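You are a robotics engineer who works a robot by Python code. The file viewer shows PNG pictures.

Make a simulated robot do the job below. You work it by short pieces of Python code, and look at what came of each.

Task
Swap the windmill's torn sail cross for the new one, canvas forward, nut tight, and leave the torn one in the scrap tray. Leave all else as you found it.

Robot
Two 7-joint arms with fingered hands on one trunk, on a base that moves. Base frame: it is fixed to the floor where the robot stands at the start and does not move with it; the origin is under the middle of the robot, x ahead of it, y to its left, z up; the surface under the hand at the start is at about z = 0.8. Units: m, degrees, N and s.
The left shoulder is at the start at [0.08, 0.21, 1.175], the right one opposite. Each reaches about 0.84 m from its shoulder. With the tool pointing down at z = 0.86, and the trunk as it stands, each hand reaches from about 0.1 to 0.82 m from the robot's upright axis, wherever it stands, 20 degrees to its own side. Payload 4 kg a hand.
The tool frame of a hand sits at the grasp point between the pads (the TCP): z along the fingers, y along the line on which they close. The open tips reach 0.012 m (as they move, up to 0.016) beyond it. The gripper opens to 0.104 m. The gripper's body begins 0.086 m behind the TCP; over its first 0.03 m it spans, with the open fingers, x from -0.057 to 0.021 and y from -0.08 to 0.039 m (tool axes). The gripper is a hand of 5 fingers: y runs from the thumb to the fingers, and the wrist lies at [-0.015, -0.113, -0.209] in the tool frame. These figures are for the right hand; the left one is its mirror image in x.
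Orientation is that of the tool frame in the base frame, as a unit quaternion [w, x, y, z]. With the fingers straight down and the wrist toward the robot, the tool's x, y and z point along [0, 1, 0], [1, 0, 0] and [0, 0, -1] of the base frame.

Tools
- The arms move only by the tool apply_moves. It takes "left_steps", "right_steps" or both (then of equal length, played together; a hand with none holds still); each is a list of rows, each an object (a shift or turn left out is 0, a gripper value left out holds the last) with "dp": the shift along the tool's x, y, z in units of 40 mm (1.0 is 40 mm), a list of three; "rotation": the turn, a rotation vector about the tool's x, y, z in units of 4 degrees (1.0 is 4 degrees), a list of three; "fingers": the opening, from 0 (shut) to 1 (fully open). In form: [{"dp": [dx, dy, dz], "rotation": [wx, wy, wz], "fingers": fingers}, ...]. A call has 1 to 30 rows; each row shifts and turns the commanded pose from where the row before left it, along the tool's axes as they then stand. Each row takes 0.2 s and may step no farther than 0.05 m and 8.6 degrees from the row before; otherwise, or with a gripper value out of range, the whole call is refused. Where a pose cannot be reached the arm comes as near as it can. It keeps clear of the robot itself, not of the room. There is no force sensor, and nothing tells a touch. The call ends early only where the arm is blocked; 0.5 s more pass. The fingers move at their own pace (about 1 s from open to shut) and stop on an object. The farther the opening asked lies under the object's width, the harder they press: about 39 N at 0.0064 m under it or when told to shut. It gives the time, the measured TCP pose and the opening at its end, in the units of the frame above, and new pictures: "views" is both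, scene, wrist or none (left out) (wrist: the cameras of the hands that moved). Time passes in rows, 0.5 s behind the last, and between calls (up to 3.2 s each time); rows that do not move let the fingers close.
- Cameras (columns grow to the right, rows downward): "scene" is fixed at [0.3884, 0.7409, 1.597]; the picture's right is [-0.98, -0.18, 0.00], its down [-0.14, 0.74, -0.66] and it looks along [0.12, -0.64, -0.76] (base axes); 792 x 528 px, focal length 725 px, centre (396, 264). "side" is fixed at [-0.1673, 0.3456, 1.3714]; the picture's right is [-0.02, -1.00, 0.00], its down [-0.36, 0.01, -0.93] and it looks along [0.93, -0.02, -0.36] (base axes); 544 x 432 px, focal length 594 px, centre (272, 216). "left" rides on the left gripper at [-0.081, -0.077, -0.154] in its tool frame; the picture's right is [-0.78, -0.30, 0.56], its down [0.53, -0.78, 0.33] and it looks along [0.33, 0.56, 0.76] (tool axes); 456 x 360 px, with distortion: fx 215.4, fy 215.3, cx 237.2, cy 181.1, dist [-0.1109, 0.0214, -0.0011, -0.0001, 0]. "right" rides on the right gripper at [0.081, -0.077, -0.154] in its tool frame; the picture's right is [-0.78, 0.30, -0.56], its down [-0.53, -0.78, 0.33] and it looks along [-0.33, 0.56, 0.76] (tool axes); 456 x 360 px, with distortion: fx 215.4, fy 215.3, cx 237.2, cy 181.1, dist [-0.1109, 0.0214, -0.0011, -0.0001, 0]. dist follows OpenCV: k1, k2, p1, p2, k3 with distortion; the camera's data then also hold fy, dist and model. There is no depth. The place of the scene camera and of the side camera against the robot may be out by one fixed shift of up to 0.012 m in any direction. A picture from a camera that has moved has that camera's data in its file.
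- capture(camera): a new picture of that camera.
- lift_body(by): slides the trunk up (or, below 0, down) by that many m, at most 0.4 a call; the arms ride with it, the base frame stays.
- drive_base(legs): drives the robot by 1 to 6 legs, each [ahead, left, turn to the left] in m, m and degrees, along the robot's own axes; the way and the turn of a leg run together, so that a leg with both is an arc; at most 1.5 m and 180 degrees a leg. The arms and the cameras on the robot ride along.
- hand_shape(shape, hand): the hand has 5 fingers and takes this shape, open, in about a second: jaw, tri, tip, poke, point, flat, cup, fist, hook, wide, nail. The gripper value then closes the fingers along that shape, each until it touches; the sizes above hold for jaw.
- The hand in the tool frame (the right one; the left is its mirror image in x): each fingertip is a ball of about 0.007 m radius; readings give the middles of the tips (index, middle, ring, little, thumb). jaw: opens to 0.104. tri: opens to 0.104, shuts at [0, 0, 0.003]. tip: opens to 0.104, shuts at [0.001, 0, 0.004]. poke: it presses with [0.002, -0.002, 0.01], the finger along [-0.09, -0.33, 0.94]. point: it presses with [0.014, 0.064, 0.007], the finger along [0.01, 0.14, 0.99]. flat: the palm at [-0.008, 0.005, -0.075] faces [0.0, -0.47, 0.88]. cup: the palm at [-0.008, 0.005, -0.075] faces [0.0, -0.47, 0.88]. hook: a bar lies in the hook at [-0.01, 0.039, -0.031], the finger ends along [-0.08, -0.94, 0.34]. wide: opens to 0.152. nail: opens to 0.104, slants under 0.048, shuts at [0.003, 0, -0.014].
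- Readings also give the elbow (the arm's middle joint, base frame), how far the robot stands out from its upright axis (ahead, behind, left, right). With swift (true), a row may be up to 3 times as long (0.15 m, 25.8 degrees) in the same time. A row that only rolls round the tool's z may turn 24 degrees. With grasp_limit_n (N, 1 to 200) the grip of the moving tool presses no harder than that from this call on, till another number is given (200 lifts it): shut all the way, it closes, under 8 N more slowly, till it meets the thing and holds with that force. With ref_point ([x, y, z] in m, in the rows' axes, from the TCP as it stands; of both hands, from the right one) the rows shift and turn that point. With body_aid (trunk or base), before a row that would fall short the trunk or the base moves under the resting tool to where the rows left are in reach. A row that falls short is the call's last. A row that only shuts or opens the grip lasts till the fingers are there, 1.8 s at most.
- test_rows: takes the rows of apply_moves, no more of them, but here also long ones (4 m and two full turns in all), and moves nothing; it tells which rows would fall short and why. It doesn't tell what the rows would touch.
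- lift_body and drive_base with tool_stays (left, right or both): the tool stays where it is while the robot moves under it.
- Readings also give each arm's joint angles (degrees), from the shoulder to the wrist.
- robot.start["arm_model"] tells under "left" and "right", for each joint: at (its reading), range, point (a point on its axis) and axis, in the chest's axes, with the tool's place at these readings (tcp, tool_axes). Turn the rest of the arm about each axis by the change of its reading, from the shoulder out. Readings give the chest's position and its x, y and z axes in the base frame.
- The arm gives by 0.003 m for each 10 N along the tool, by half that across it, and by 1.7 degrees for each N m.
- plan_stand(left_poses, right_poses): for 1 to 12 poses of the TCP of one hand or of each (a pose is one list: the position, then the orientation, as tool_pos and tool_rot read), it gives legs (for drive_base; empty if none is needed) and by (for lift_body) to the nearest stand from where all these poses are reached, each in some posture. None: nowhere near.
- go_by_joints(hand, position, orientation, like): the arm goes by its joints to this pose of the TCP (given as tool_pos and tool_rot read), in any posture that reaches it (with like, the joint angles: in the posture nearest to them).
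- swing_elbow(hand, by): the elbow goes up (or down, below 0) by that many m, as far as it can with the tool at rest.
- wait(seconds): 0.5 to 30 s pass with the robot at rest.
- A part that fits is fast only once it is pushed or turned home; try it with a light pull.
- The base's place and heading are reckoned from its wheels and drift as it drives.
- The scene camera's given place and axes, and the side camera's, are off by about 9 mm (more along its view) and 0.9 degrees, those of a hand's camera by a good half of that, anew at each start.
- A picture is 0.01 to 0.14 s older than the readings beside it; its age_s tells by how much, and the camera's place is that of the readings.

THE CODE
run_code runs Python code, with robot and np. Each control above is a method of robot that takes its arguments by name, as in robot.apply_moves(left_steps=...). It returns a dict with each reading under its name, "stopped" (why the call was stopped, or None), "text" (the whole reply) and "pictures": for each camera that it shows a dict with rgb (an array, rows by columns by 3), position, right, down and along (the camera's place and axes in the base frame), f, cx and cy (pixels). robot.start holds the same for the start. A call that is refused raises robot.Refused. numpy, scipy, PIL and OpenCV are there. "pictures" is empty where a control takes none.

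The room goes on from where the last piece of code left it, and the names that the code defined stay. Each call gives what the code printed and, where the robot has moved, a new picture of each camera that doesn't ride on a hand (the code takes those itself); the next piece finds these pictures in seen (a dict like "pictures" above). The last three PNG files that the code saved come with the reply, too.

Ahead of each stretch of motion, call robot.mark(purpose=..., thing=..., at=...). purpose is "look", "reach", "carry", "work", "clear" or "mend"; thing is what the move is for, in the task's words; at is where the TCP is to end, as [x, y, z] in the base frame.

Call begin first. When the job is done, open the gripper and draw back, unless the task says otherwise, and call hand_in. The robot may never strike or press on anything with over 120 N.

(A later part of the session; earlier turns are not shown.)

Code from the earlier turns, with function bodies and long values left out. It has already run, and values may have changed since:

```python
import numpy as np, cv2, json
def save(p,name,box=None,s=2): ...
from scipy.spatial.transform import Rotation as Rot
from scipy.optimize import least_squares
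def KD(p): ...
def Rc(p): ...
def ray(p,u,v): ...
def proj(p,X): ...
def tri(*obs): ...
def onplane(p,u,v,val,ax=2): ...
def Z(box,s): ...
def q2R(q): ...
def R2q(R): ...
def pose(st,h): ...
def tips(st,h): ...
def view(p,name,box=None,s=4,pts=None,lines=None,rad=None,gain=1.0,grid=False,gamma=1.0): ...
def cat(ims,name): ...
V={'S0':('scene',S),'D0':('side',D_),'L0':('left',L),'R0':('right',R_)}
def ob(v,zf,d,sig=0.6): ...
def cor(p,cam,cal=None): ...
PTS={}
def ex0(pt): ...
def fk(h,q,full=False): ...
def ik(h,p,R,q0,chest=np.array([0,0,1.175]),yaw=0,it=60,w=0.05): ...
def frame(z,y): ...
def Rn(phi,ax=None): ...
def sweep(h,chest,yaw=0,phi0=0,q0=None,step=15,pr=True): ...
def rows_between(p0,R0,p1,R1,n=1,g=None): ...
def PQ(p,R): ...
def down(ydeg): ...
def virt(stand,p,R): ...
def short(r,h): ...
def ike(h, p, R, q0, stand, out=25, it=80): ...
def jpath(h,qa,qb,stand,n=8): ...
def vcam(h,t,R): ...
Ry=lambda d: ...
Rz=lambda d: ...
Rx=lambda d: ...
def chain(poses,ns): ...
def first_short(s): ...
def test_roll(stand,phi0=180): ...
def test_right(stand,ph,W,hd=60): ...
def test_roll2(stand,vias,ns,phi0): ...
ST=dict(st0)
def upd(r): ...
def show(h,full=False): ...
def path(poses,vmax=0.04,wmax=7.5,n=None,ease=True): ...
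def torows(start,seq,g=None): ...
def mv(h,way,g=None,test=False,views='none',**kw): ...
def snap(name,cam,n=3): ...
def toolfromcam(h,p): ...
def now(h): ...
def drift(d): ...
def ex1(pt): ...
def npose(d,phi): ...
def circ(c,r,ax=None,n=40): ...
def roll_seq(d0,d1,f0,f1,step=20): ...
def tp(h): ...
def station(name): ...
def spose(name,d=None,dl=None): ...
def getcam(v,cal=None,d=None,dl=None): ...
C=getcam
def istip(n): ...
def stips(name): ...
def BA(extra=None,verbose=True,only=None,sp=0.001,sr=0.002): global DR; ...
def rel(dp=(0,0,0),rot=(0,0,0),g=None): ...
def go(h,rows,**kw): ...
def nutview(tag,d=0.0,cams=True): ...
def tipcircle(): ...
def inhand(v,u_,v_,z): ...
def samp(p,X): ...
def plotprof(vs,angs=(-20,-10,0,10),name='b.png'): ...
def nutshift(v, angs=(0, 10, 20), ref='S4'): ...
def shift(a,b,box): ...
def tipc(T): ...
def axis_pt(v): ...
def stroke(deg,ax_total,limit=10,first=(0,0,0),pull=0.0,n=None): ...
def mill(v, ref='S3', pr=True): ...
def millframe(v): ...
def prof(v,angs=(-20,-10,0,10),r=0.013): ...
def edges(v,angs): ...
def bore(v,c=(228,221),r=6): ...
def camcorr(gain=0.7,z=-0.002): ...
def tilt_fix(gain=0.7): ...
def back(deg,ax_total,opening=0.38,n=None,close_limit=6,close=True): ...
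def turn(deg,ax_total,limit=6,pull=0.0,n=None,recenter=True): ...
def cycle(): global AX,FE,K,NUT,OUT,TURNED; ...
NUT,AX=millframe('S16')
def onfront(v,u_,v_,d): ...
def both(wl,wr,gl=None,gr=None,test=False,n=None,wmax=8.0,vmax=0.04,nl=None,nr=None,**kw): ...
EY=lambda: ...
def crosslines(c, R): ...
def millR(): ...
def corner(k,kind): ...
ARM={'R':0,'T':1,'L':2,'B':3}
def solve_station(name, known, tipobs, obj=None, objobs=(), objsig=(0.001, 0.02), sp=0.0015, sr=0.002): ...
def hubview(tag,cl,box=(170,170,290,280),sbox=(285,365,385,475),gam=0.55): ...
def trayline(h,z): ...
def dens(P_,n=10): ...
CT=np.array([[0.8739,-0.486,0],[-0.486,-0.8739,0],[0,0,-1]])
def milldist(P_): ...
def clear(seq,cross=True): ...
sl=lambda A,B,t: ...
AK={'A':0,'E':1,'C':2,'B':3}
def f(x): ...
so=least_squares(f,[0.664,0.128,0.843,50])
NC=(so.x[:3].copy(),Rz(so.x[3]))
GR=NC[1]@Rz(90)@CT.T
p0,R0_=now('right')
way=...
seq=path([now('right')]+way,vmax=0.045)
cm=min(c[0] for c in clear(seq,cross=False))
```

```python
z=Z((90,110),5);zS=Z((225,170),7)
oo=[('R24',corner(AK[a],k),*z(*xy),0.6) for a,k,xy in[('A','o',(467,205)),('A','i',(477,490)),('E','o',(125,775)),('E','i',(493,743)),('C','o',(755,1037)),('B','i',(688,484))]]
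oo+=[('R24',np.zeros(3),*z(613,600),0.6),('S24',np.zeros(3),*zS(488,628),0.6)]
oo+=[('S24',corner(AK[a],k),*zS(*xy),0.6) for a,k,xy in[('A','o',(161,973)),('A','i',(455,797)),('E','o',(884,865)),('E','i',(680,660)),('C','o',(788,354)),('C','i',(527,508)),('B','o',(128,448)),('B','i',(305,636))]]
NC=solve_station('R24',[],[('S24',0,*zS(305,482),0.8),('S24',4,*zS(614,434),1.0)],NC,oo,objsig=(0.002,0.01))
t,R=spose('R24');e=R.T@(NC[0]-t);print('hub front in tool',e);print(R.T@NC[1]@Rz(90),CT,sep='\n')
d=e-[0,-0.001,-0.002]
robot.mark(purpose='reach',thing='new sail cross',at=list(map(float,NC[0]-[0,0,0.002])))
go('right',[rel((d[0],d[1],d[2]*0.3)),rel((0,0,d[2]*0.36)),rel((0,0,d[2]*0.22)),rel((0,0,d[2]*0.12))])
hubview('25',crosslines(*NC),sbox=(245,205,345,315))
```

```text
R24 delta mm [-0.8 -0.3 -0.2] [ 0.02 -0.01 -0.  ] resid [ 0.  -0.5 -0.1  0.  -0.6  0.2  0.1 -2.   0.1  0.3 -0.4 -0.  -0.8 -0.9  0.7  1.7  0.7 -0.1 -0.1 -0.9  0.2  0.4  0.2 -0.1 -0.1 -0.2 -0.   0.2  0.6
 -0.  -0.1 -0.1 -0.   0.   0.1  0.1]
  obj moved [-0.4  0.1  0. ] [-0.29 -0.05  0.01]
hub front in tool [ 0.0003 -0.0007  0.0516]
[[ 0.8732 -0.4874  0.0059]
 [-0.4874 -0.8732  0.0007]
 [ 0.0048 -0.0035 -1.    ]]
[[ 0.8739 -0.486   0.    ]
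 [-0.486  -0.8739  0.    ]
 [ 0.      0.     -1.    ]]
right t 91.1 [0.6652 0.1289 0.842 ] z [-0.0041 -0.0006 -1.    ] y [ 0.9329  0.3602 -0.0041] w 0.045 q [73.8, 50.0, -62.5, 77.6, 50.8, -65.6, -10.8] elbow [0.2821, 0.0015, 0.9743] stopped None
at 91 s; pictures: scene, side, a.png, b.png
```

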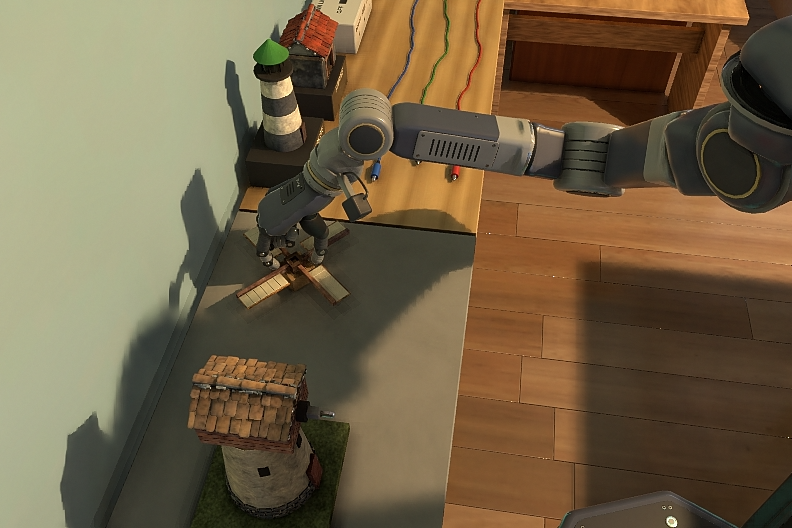

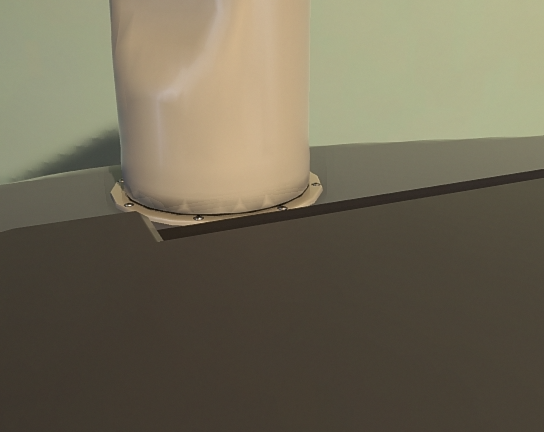

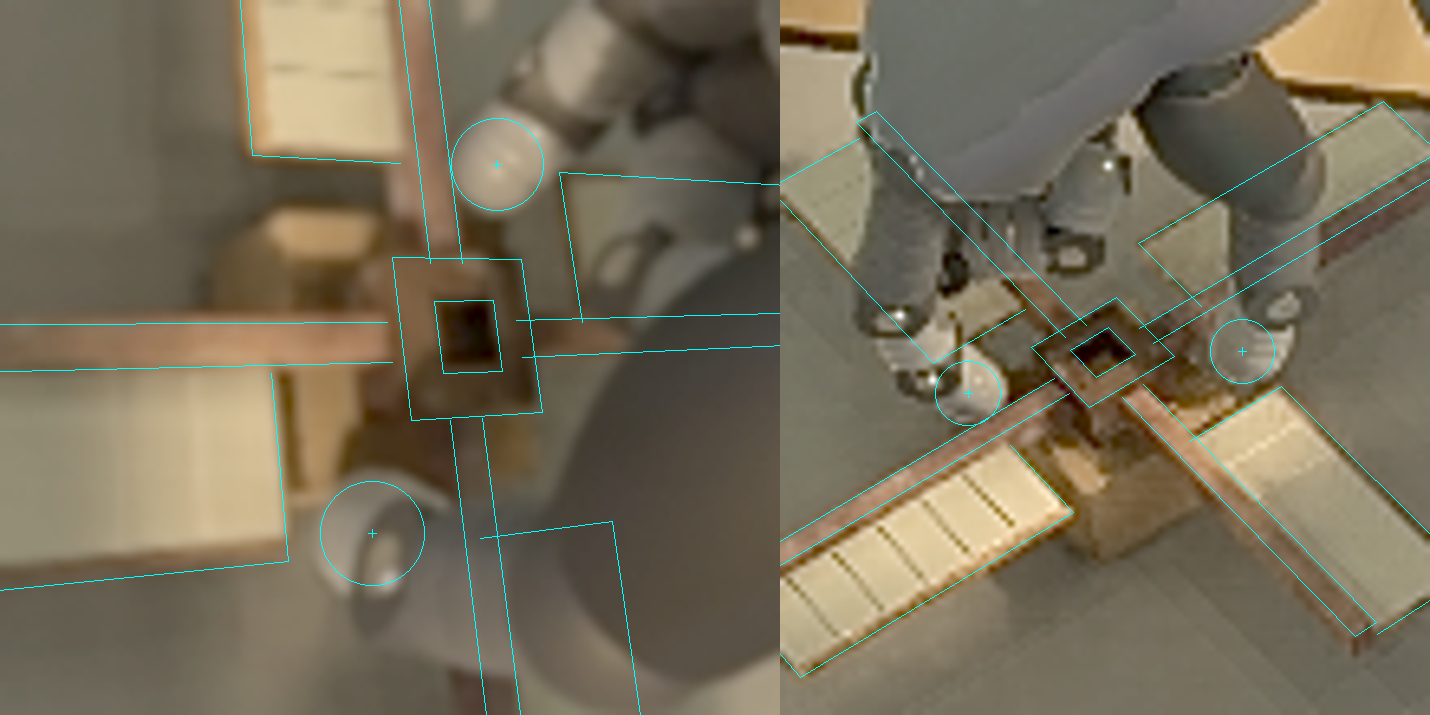

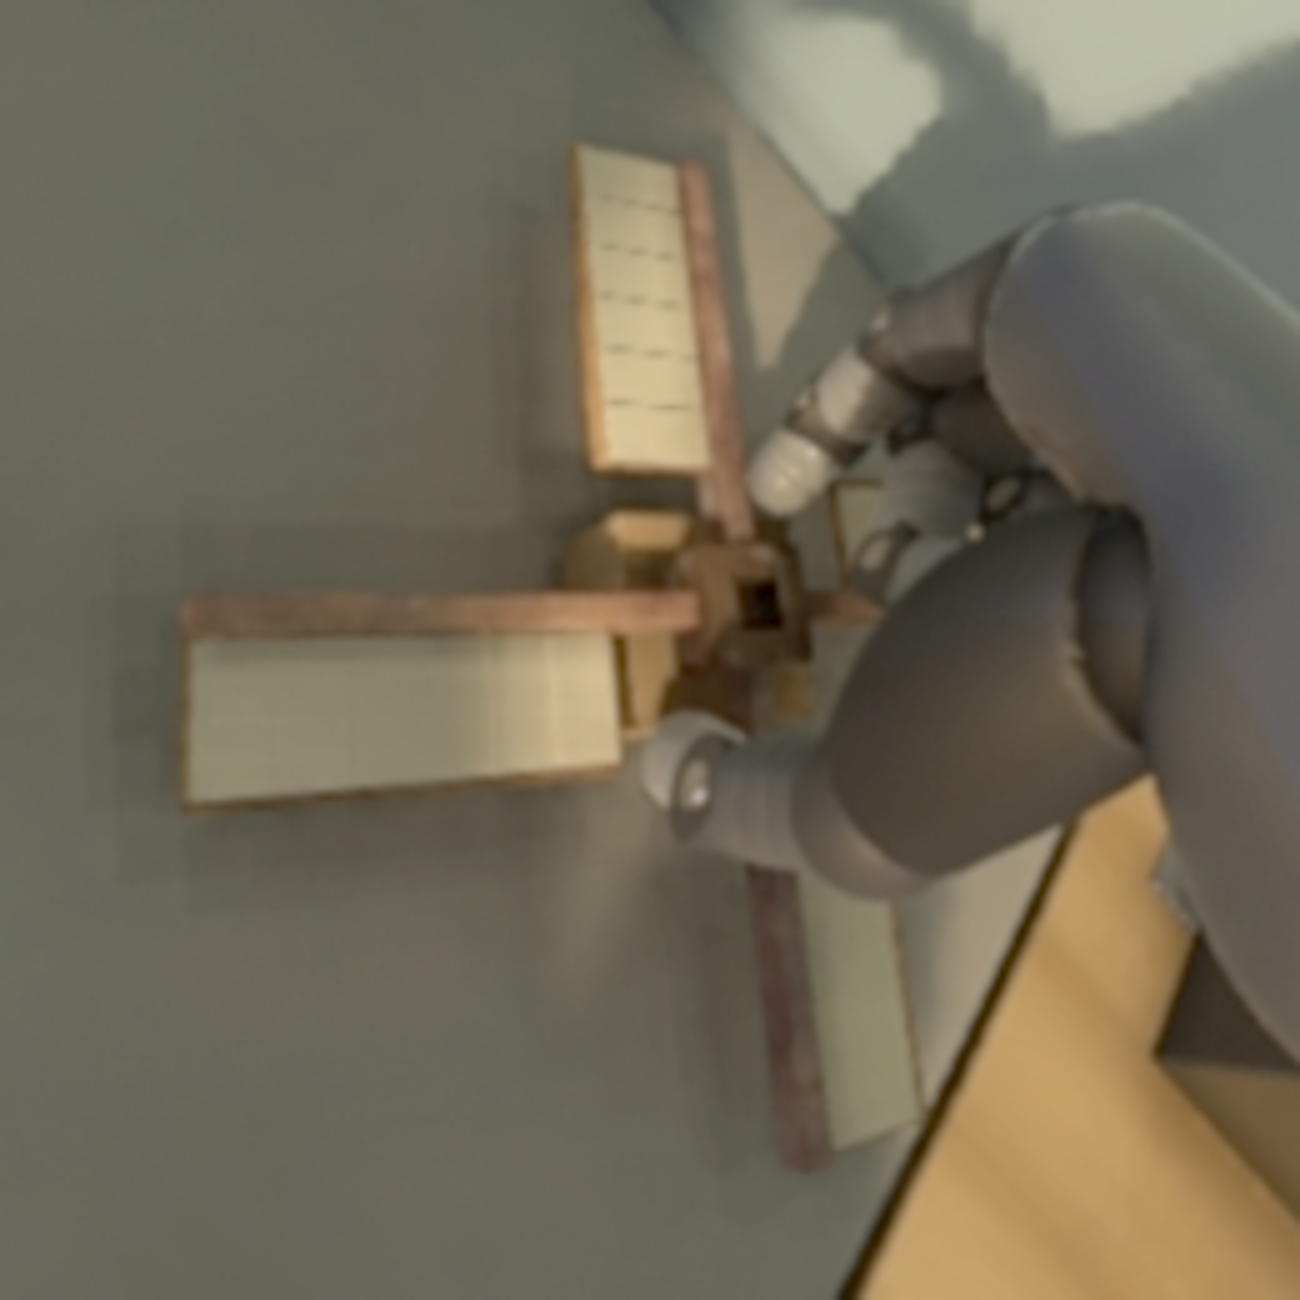

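```python
go('right',[rel(g=0.0),rel(g=0.0),rel(g=0),rel(g=0)],grasp_limit_n=12)
print(np.array(ST['right_fingertips'])[[0,4]])
hubview('26',crosslines(*NC),sbox=(245,205,345,315))
```

```text
right t 93.3 [0.6651 0.1291 0.8423] z [-0.0037 -0.0002 -1.    ] y [ 0.9329  0.3602 -0.0035] w 0.0236 q [73.8, 50.0, -62.5, 77.7, 50.8, -65.6, -10.8] elbow [0.2821, 0.0015, 0.9743] stopped None
[[-0.0002  0.0183  0.003 ]
 [ 0.0004 -0.0181  0.004 ]]
at 93 s; pictures: scene, side, a.png, b.png
```

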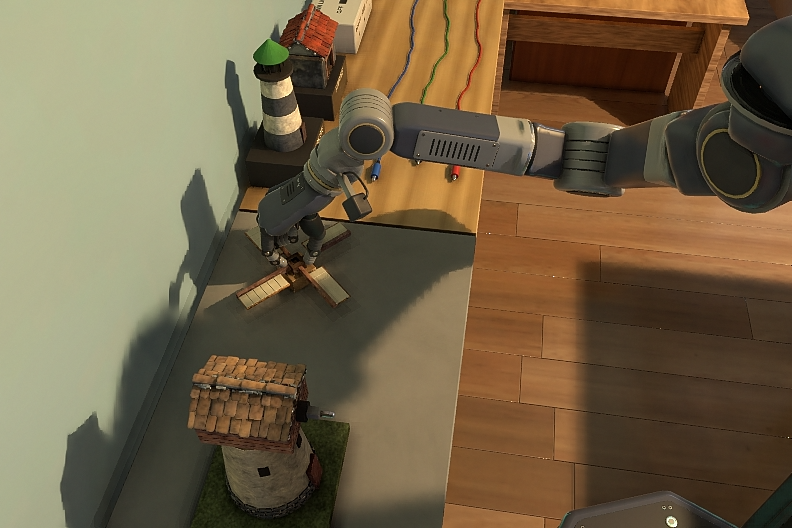

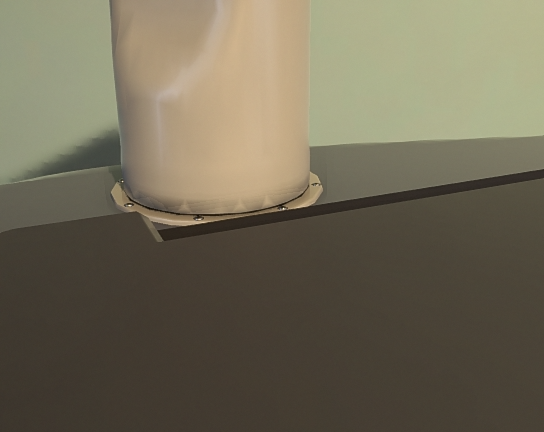

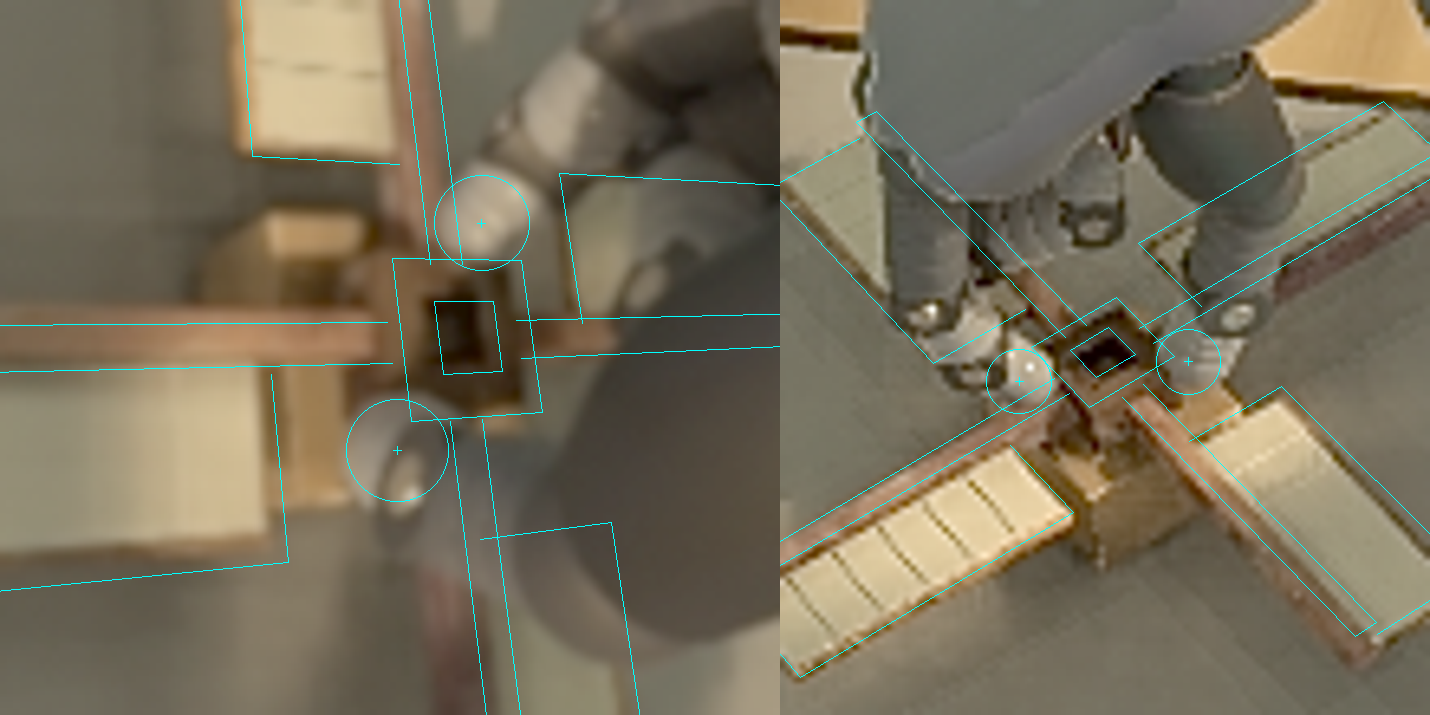

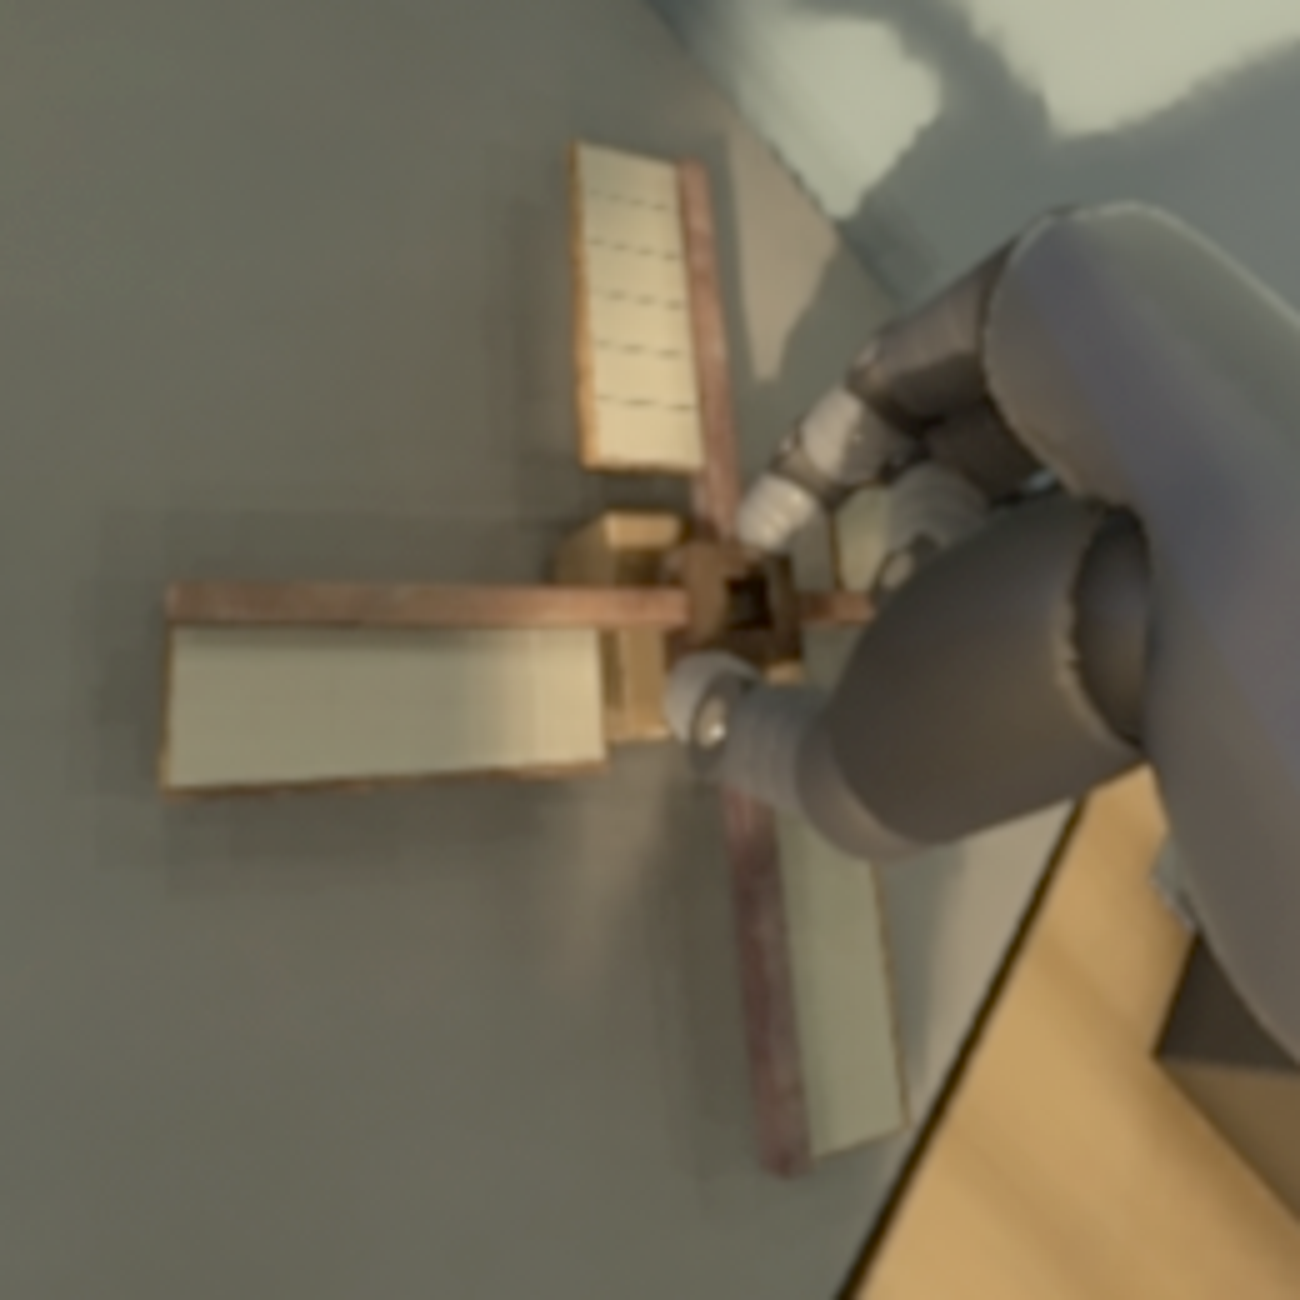

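```python
robot.mark(purpose='carry',thing='new sail cross',at=list(map(float,NUT-0.025*AX)))
go('right',[rel((0,0,-d),g=0) for d in(0.003,0.007,0.012,0.018)])
print(np.array(ST['right_fingertips'])[[0,4]])
hubview('27',None,sbox=(245,205,345,315))
```

```text
right t 94.7 [0.6657 0.1277 0.8827] z [-0.0026  0.0025 -1.    ] y [ 0.9325  0.3612 -0.0015] w 0.0236 q [73.2, 53.8, -59.8, 80.2, 52.5, -70.8, -8.6] elbow [0.2935, -0.0044, 0.9873] stopped None
[[-0.0002  0.0183  0.003 ]
 [ 0.0004 -0.0181  0.004 ]]
at 95 s; pictures: scene, side, a.png, b.png
```

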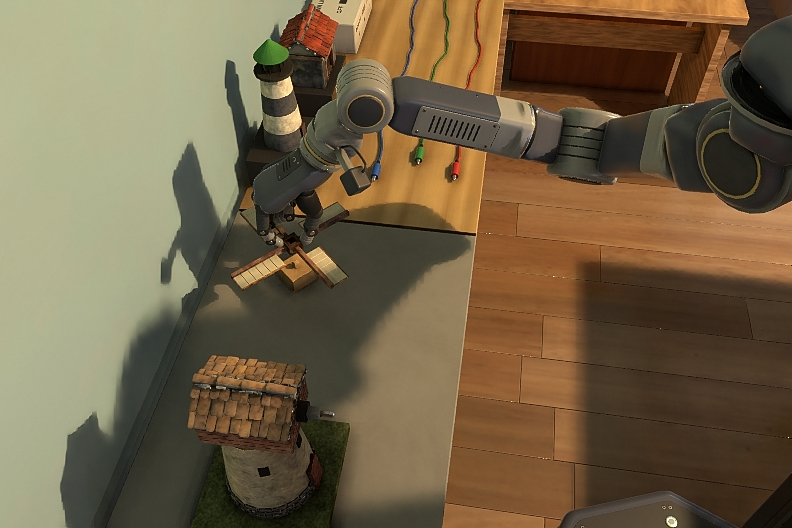

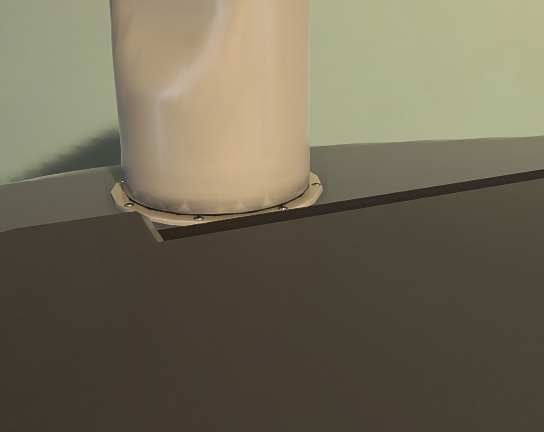

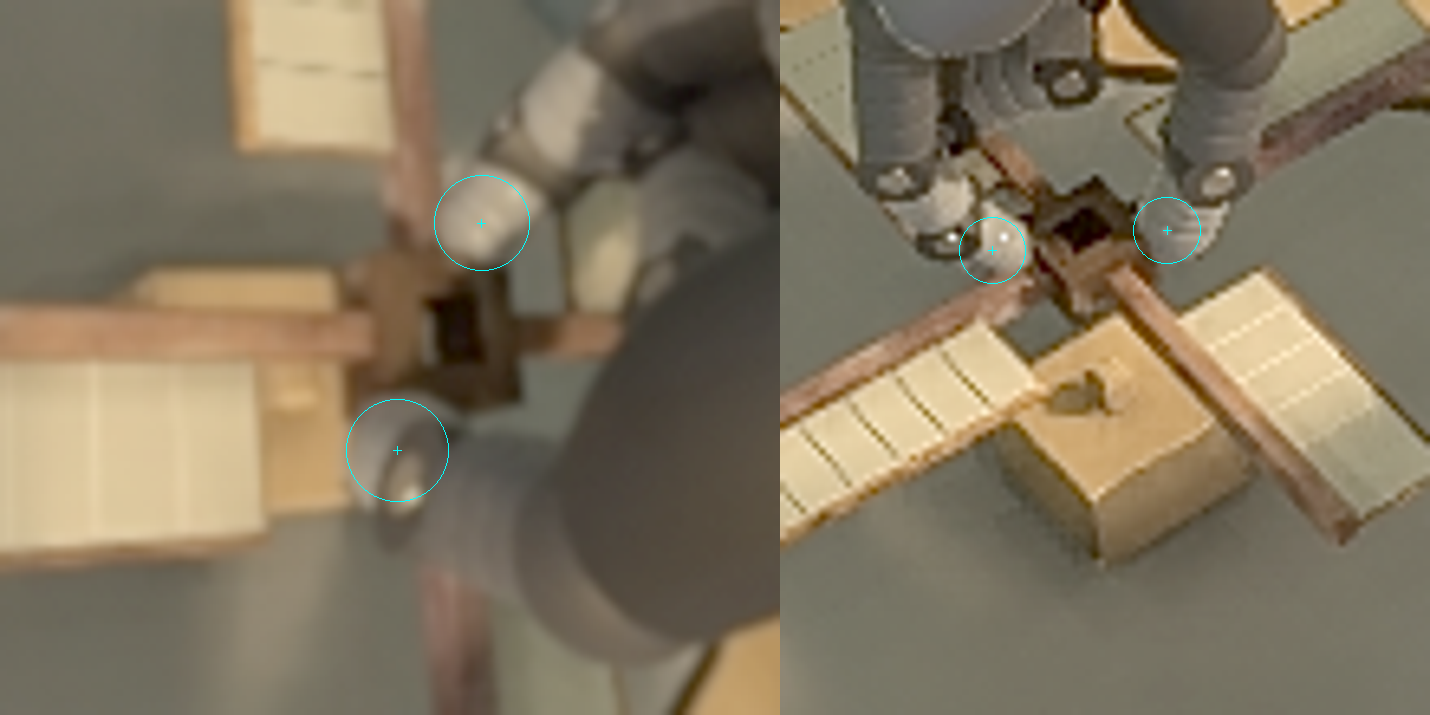

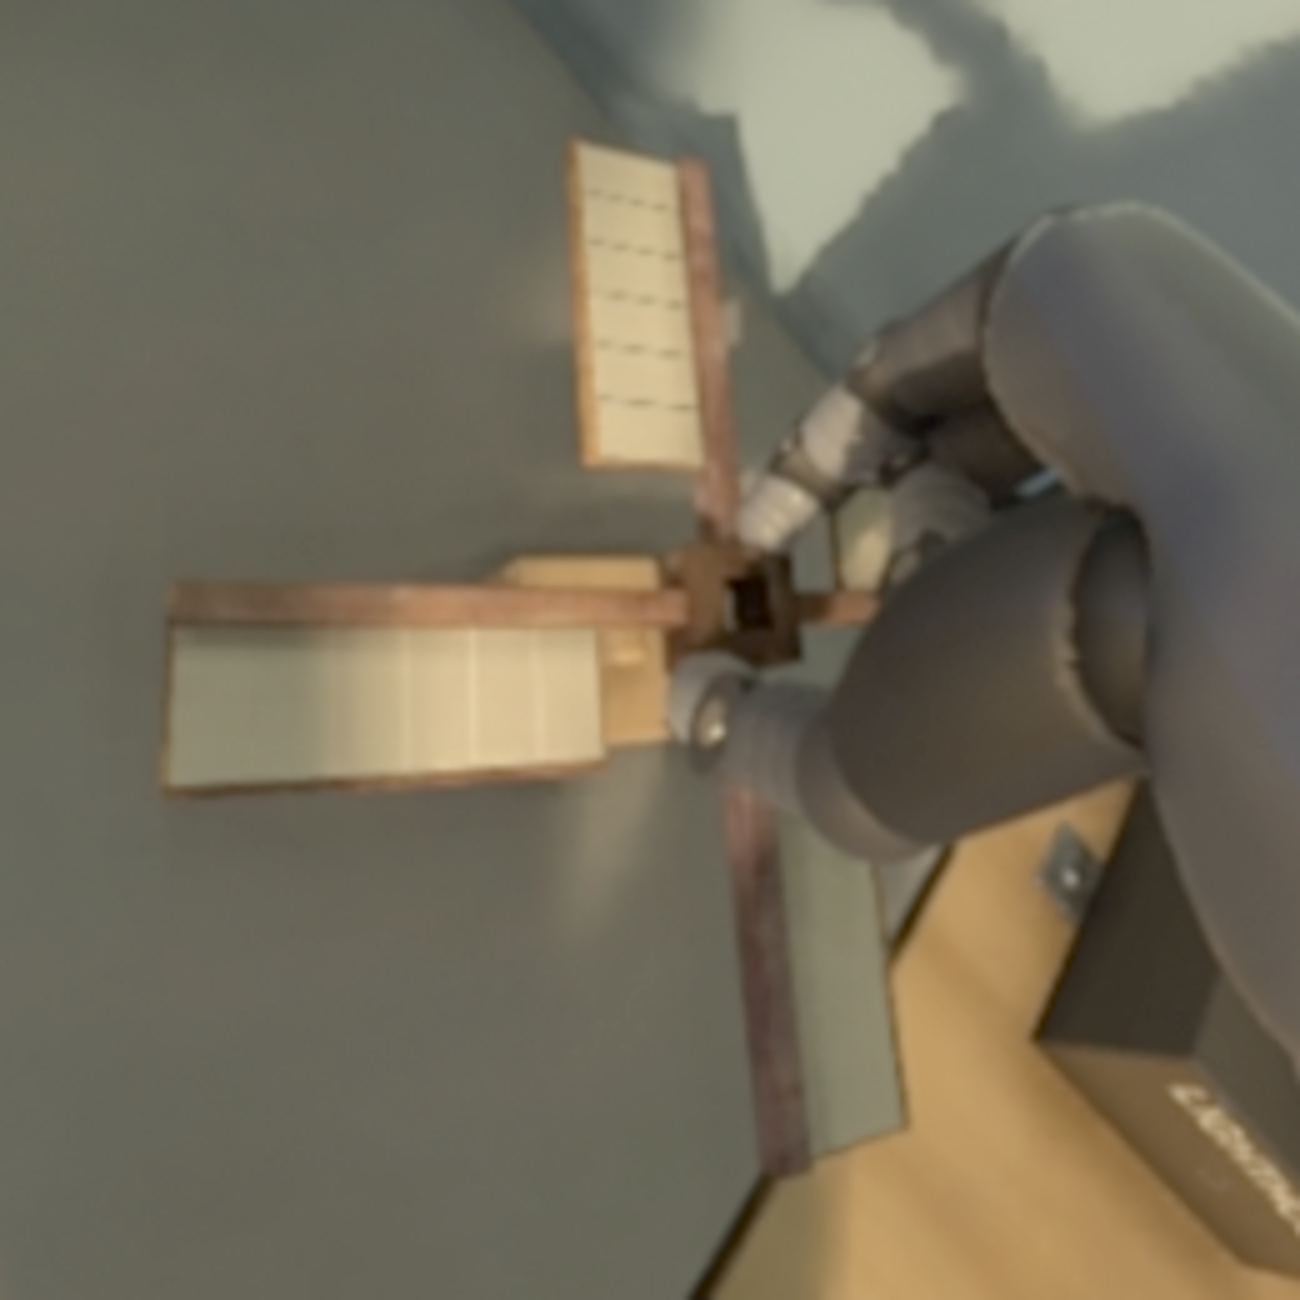

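```python
def pnp(v,obs,x0=None):
    t,R=spose(v);c=C(v)
    def f(x):
        Q=Rot.from_rotvec(x[3:]).as_matrix()@CT
        return np.concatenate([proj(c,t+R@(x[:3]+Q@X))[0]-[u,w] for X,u,w in obs])
    so=least_squares(f,np.zeros(6),x_scale=0.01)
    print(v,'in hand mm',(so.x[:3]*1000).round(2),'deg',np.degrees(so.x[3:]).round(2),'res',so.fun.round(1))
    return so.x[:3],Rot.from_rotvec(so.x[3:]).as_matrix()@CT
z=Z((90,100),5)
mk=lambda d:[(corner(ARM[k[0]],k[1]) if k!='hub' else np.zeros(3),*z(*xy)) for k,xy in d.items()]
H19=pnp('R19',mk({'Bo':(566,134),'Ro':(168,815),'To':(923,1122),'Bi':(588,460),'Ri':(610,767)}))
H20=pnp('R20',mk({'Bo':(560,131),'Ro':(165,824),'To':(927,1124),'Bi':(585,461),'Ri':(612,771),'hub':(757,602)}))
H27=pnp('R27',mk({'Bo':(569,139),'Ro':(161,796),'To':(908,1126),'Bi':(583,466),'Ri':(607,766),'hub':(751,599)}))
def toolfor(H,d):
    R=millR()@H[1].T;return NUT+d*AX-R@H[0],R
TG=toolfor(H27,-0.026);print(TG,toolfor(H20,-0.030),toolfromcam('right',V['R20'][1]))
R0_=now('right')[1]
way=[(np.array([0.615,0.16,0.945]),sl(R0_,TG[1],0.16)),(np.array([0.50,0.26,0.99]),sl(R0_,TG[1],0.58)),(np.array([0.478,0.39,0.978]),sl(R0_,TG[1],0.93)),TG]
seq=path([now('right')]+way,wmax=8.0);print(len(seq),[tuple(map(float,c[:2])) for c in clear(seq)])
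mv('right',way,g=0,wmax=8.0,test=True)
```

```text
R19 in hand mm [ 0.05  0.41 -1.34] deg [-3.75 -3.8  -0.15] res [ 0.1  0.1 -0.3 -0.4  0.2 -0.5 -0.1 -0.   0.2  0.9]
R20 in hand mm [ 0.45 -0.3  -2.43] deg [-2.87 -2.78 -0.68] res [ 0.3  0.2 -0.4 -0.2  0.1 -0.5  0.2 -0.   0.2  0.9 -0.2 -0.4]
R27 in hand mm [-0.08  0.69  0.93] deg [-1.62 -2.25  1.17] res [ 0.1  0.5  0.   0.3  0.2 -0.2  0.6 -1.3 -0.5  0.5 -0.4  0.2]
(array([0.4948, 0.4212, 0.9759]), array([[ 0.0039,  0.0048,  1.    ],
       [-0.8836,  0.4681,  0.0013],
       [-0.4681, -0.8836,  0.0061]])) (array([0.4942, 0.4219, 0.9754]), array([[-0.0055,  0.026 ,  0.9996],
       [-0.8678,  0.4965, -0.0177],
       [-0.4968, -0.8676,  0.0198]])) (array([0.4943, 0.4215, 0.9757]), array([[ 0.0477, -0.0248,  0.9986],
       [-0.8679,  0.4937,  0.0538],
       [-0.4944, -0.8693,  0.002 ]]))
20 [(0.148, 0.882), (0.136, 0.898), (0.124, 0.91), (0.112, 0.914), (0.102, 0.917), (0.093, 0.917), (0.083, 0.917), (0.073, 0.916), (0.068, 0.914), (0.068, 0.911), (0.055, 0.907), (0.031, 0.902), (0.009, 0.897), (0.014, 0.893), (0.011, 0.888), (0.007, 0.885), (0.021, 0.883), (0.029, 0.882), (0.026, 0.882), (0.018, 0.882)]
rows 20 short: None
at 95 s; pictures: scene, side
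```

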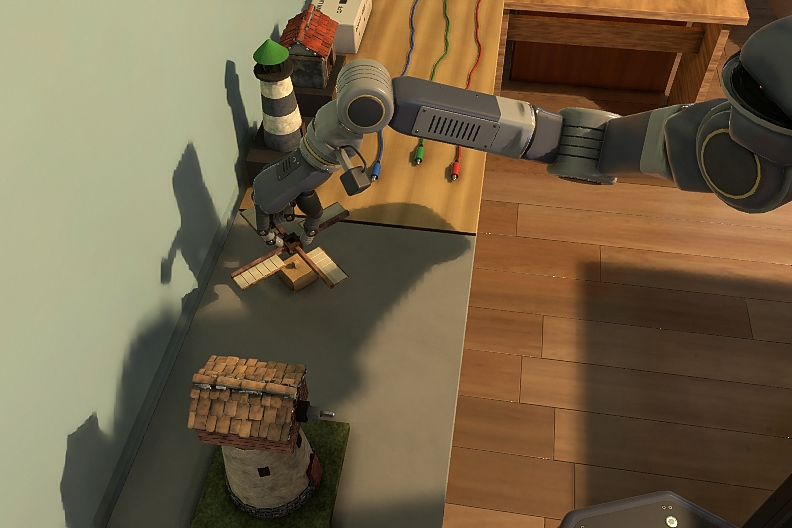

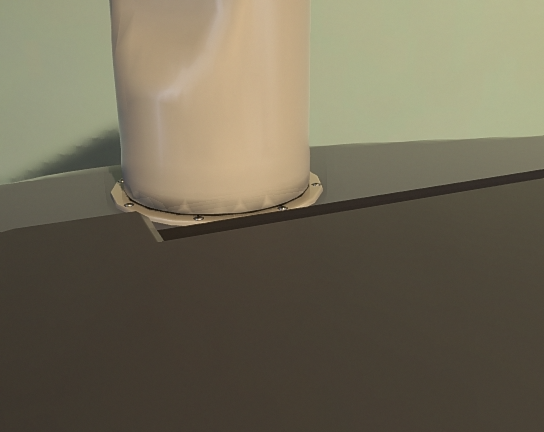

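```python
def pnp4(v,obs):
    t,R=spose(v);c=C(v)
    f=lambda x:np.concatenate([proj(c,t+R@(x[:3]+Rz(np.degrees(x[3]))@CT@X))[0]-[u,w] for X,u,w in obs])
    so=least_squares(f,np.zeros(4),x_scale=0.01)
    print(v,'in hand mm',(so.x[:3]*1000).round(2),'deg',np.degrees(so.x[3]).round(2),'res',so.fun.round(1))
    return so.x[:3],Rz(np.degrees(so.x[3]))@CT
H19=pnp4('R19',mk({'Bo':(566,134),'Ro':(168,815),'To':(923,1122),'Bi':(588,460),'Ri':(610,767)}))
H20=pnp4('R20',mk({'Bo':(560,131),'Ro':(165,824),'To':(927,1124),'Bi':(585,461),'Ri':(612,771),'hub':(757,602)}))
H27=pnp4('R27',mk({'Bo':(569,139),'Ro':(161,796),'To':(908,1126),'Bi':(583,466),'Ri':(607,766),'hub':(751,599)}))
TG=toolfor(H27,-0.027);print(TG,toolfor(H20,-0.030))
way=[(np.array([0.615,0.145,0.95]),sl(R0_,TG[1],0.2)),(np.array([0.485,0.24,0.995]),sl(R0_,TG[1],0.66)),(np.array([0.462,0.37,0.98]),sl(R0_,TG[1],0.95)),TG]
seq=path([now('right')]+way,wmax=8.0);cs=clear(seq);print(len(seq),[tuple(map(float,c[:2])) for c in cs])
mv('right',way,g=0,wmax=8.0,test=True)
```

```text
R19 in hand mm [-0.03  0.55 -1.14] deg -0.13 res [-0.4  0.1 -0.3 -0.3 -0.5 -0.2  0.1 -0.4  1.1  0.9]
R20 in hand mm [ 0.43 -0.2  -2.29] deg -0.63 res [-0.2  0.3 -0.4 -0.2 -0.4 -0.2  0.3 -0.4  0.8  0.9 -0.3 -0.5]
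R27 in hand mm [-0.13  0.63  0.92] deg 1.09 res [-0.   0.2  0.1  0.5 -0.5 -0.2  0.7 -1.5 -0.   0.6 -0.3  0.3]
(array([0.4938, 0.4211, 0.9759]), array([[ 0.0434, -0.0231,  0.9988],
       [-0.8819,  0.4687,  0.0492],
       [-0.4693, -0.883 ,  0.    ]])) (array([0.494 , 0.422 , 0.9754]), array([[ 0.0427, -0.0244,  0.9988],
       [-0.8675,  0.4949,  0.0492],
       [-0.4955, -0.8685,  0.    ]]))
21 [(0.15, 0.88), (0.147, 0.893), (0.141, 0.904), (0.135, 0.911), (0.13, 0.914), (0.125, 0.915), (0.118, 0.915), (0.109, 0.915), (0.102, 0.914), (0.099, 0.912), (0.097, 0.91), (0.075, 0.908), (0.057, 0.904), (0.043, 0.901), (0.041, 0.897), (0.042, 0.893), (0.031, 0.89), (0.039, 0.887), (0.049, 0.884), (0.031, 0.883), (0.019, 0.882)]
rows 21 short: None
at 95 s; pictures: scene, side
```

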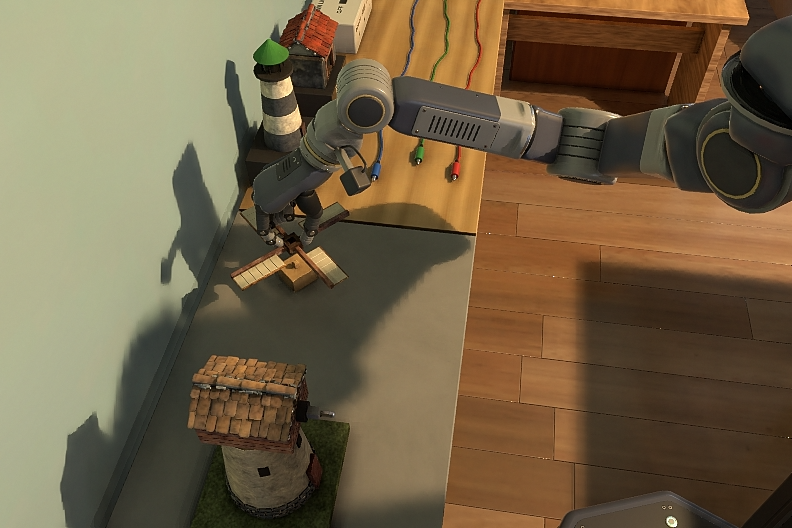

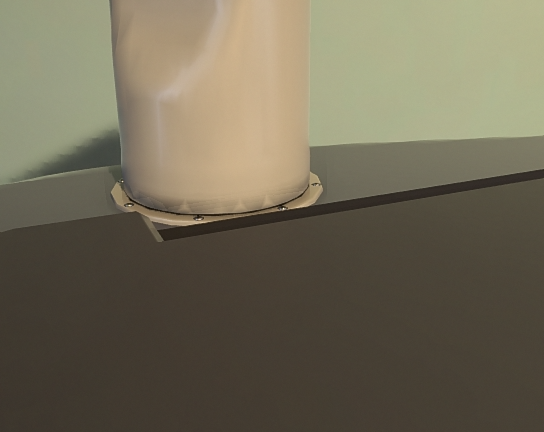

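```python
robot.mark(purpose='carry',thing='new sail cross',at=list(map(float,TG[0])))
mv('right',way,g=0,wmax=8.0);print(np.array(ST['right_fingertips'])[[0,4]])
hubview('28',crosslines(NUT-0.027*AX,millR()),sbox=(285,365,395,475));mill('S28')
a=view(C('S28'),'c.png',(290,310,400,528),6,gamma=0.6);b=view(C('S20'),'c.png',(290,310,400,528),6,gamma=0.6);cat([a,b],'c.png')
```

```text
right t 99.3 [0.4958 0.4217 0.9767] z [0.9989 0.0465 0.0034] y [-0.019   0.473  -0.8809] w 0.0235 q [35.0, 71.8, -106.3, 124.8, 7.8, -91.6, -52.4] elbow [0.4304, 0.1097, 1.0884] stopped None
   rows 21 err mm [2.  0.6 0.8] deg [ 0.27 -0.18 -0.15]
[[-0.0002  0.0183  0.003 ]
 [-0.0001 -0.0184  0.0032]]
mill at nut: dx,dy mm [-0.24 -1.46] yaw 0.63 n 5 rms [0.13]
at 99 s; pictures: scene, side, a.png, b.png, c.png
```

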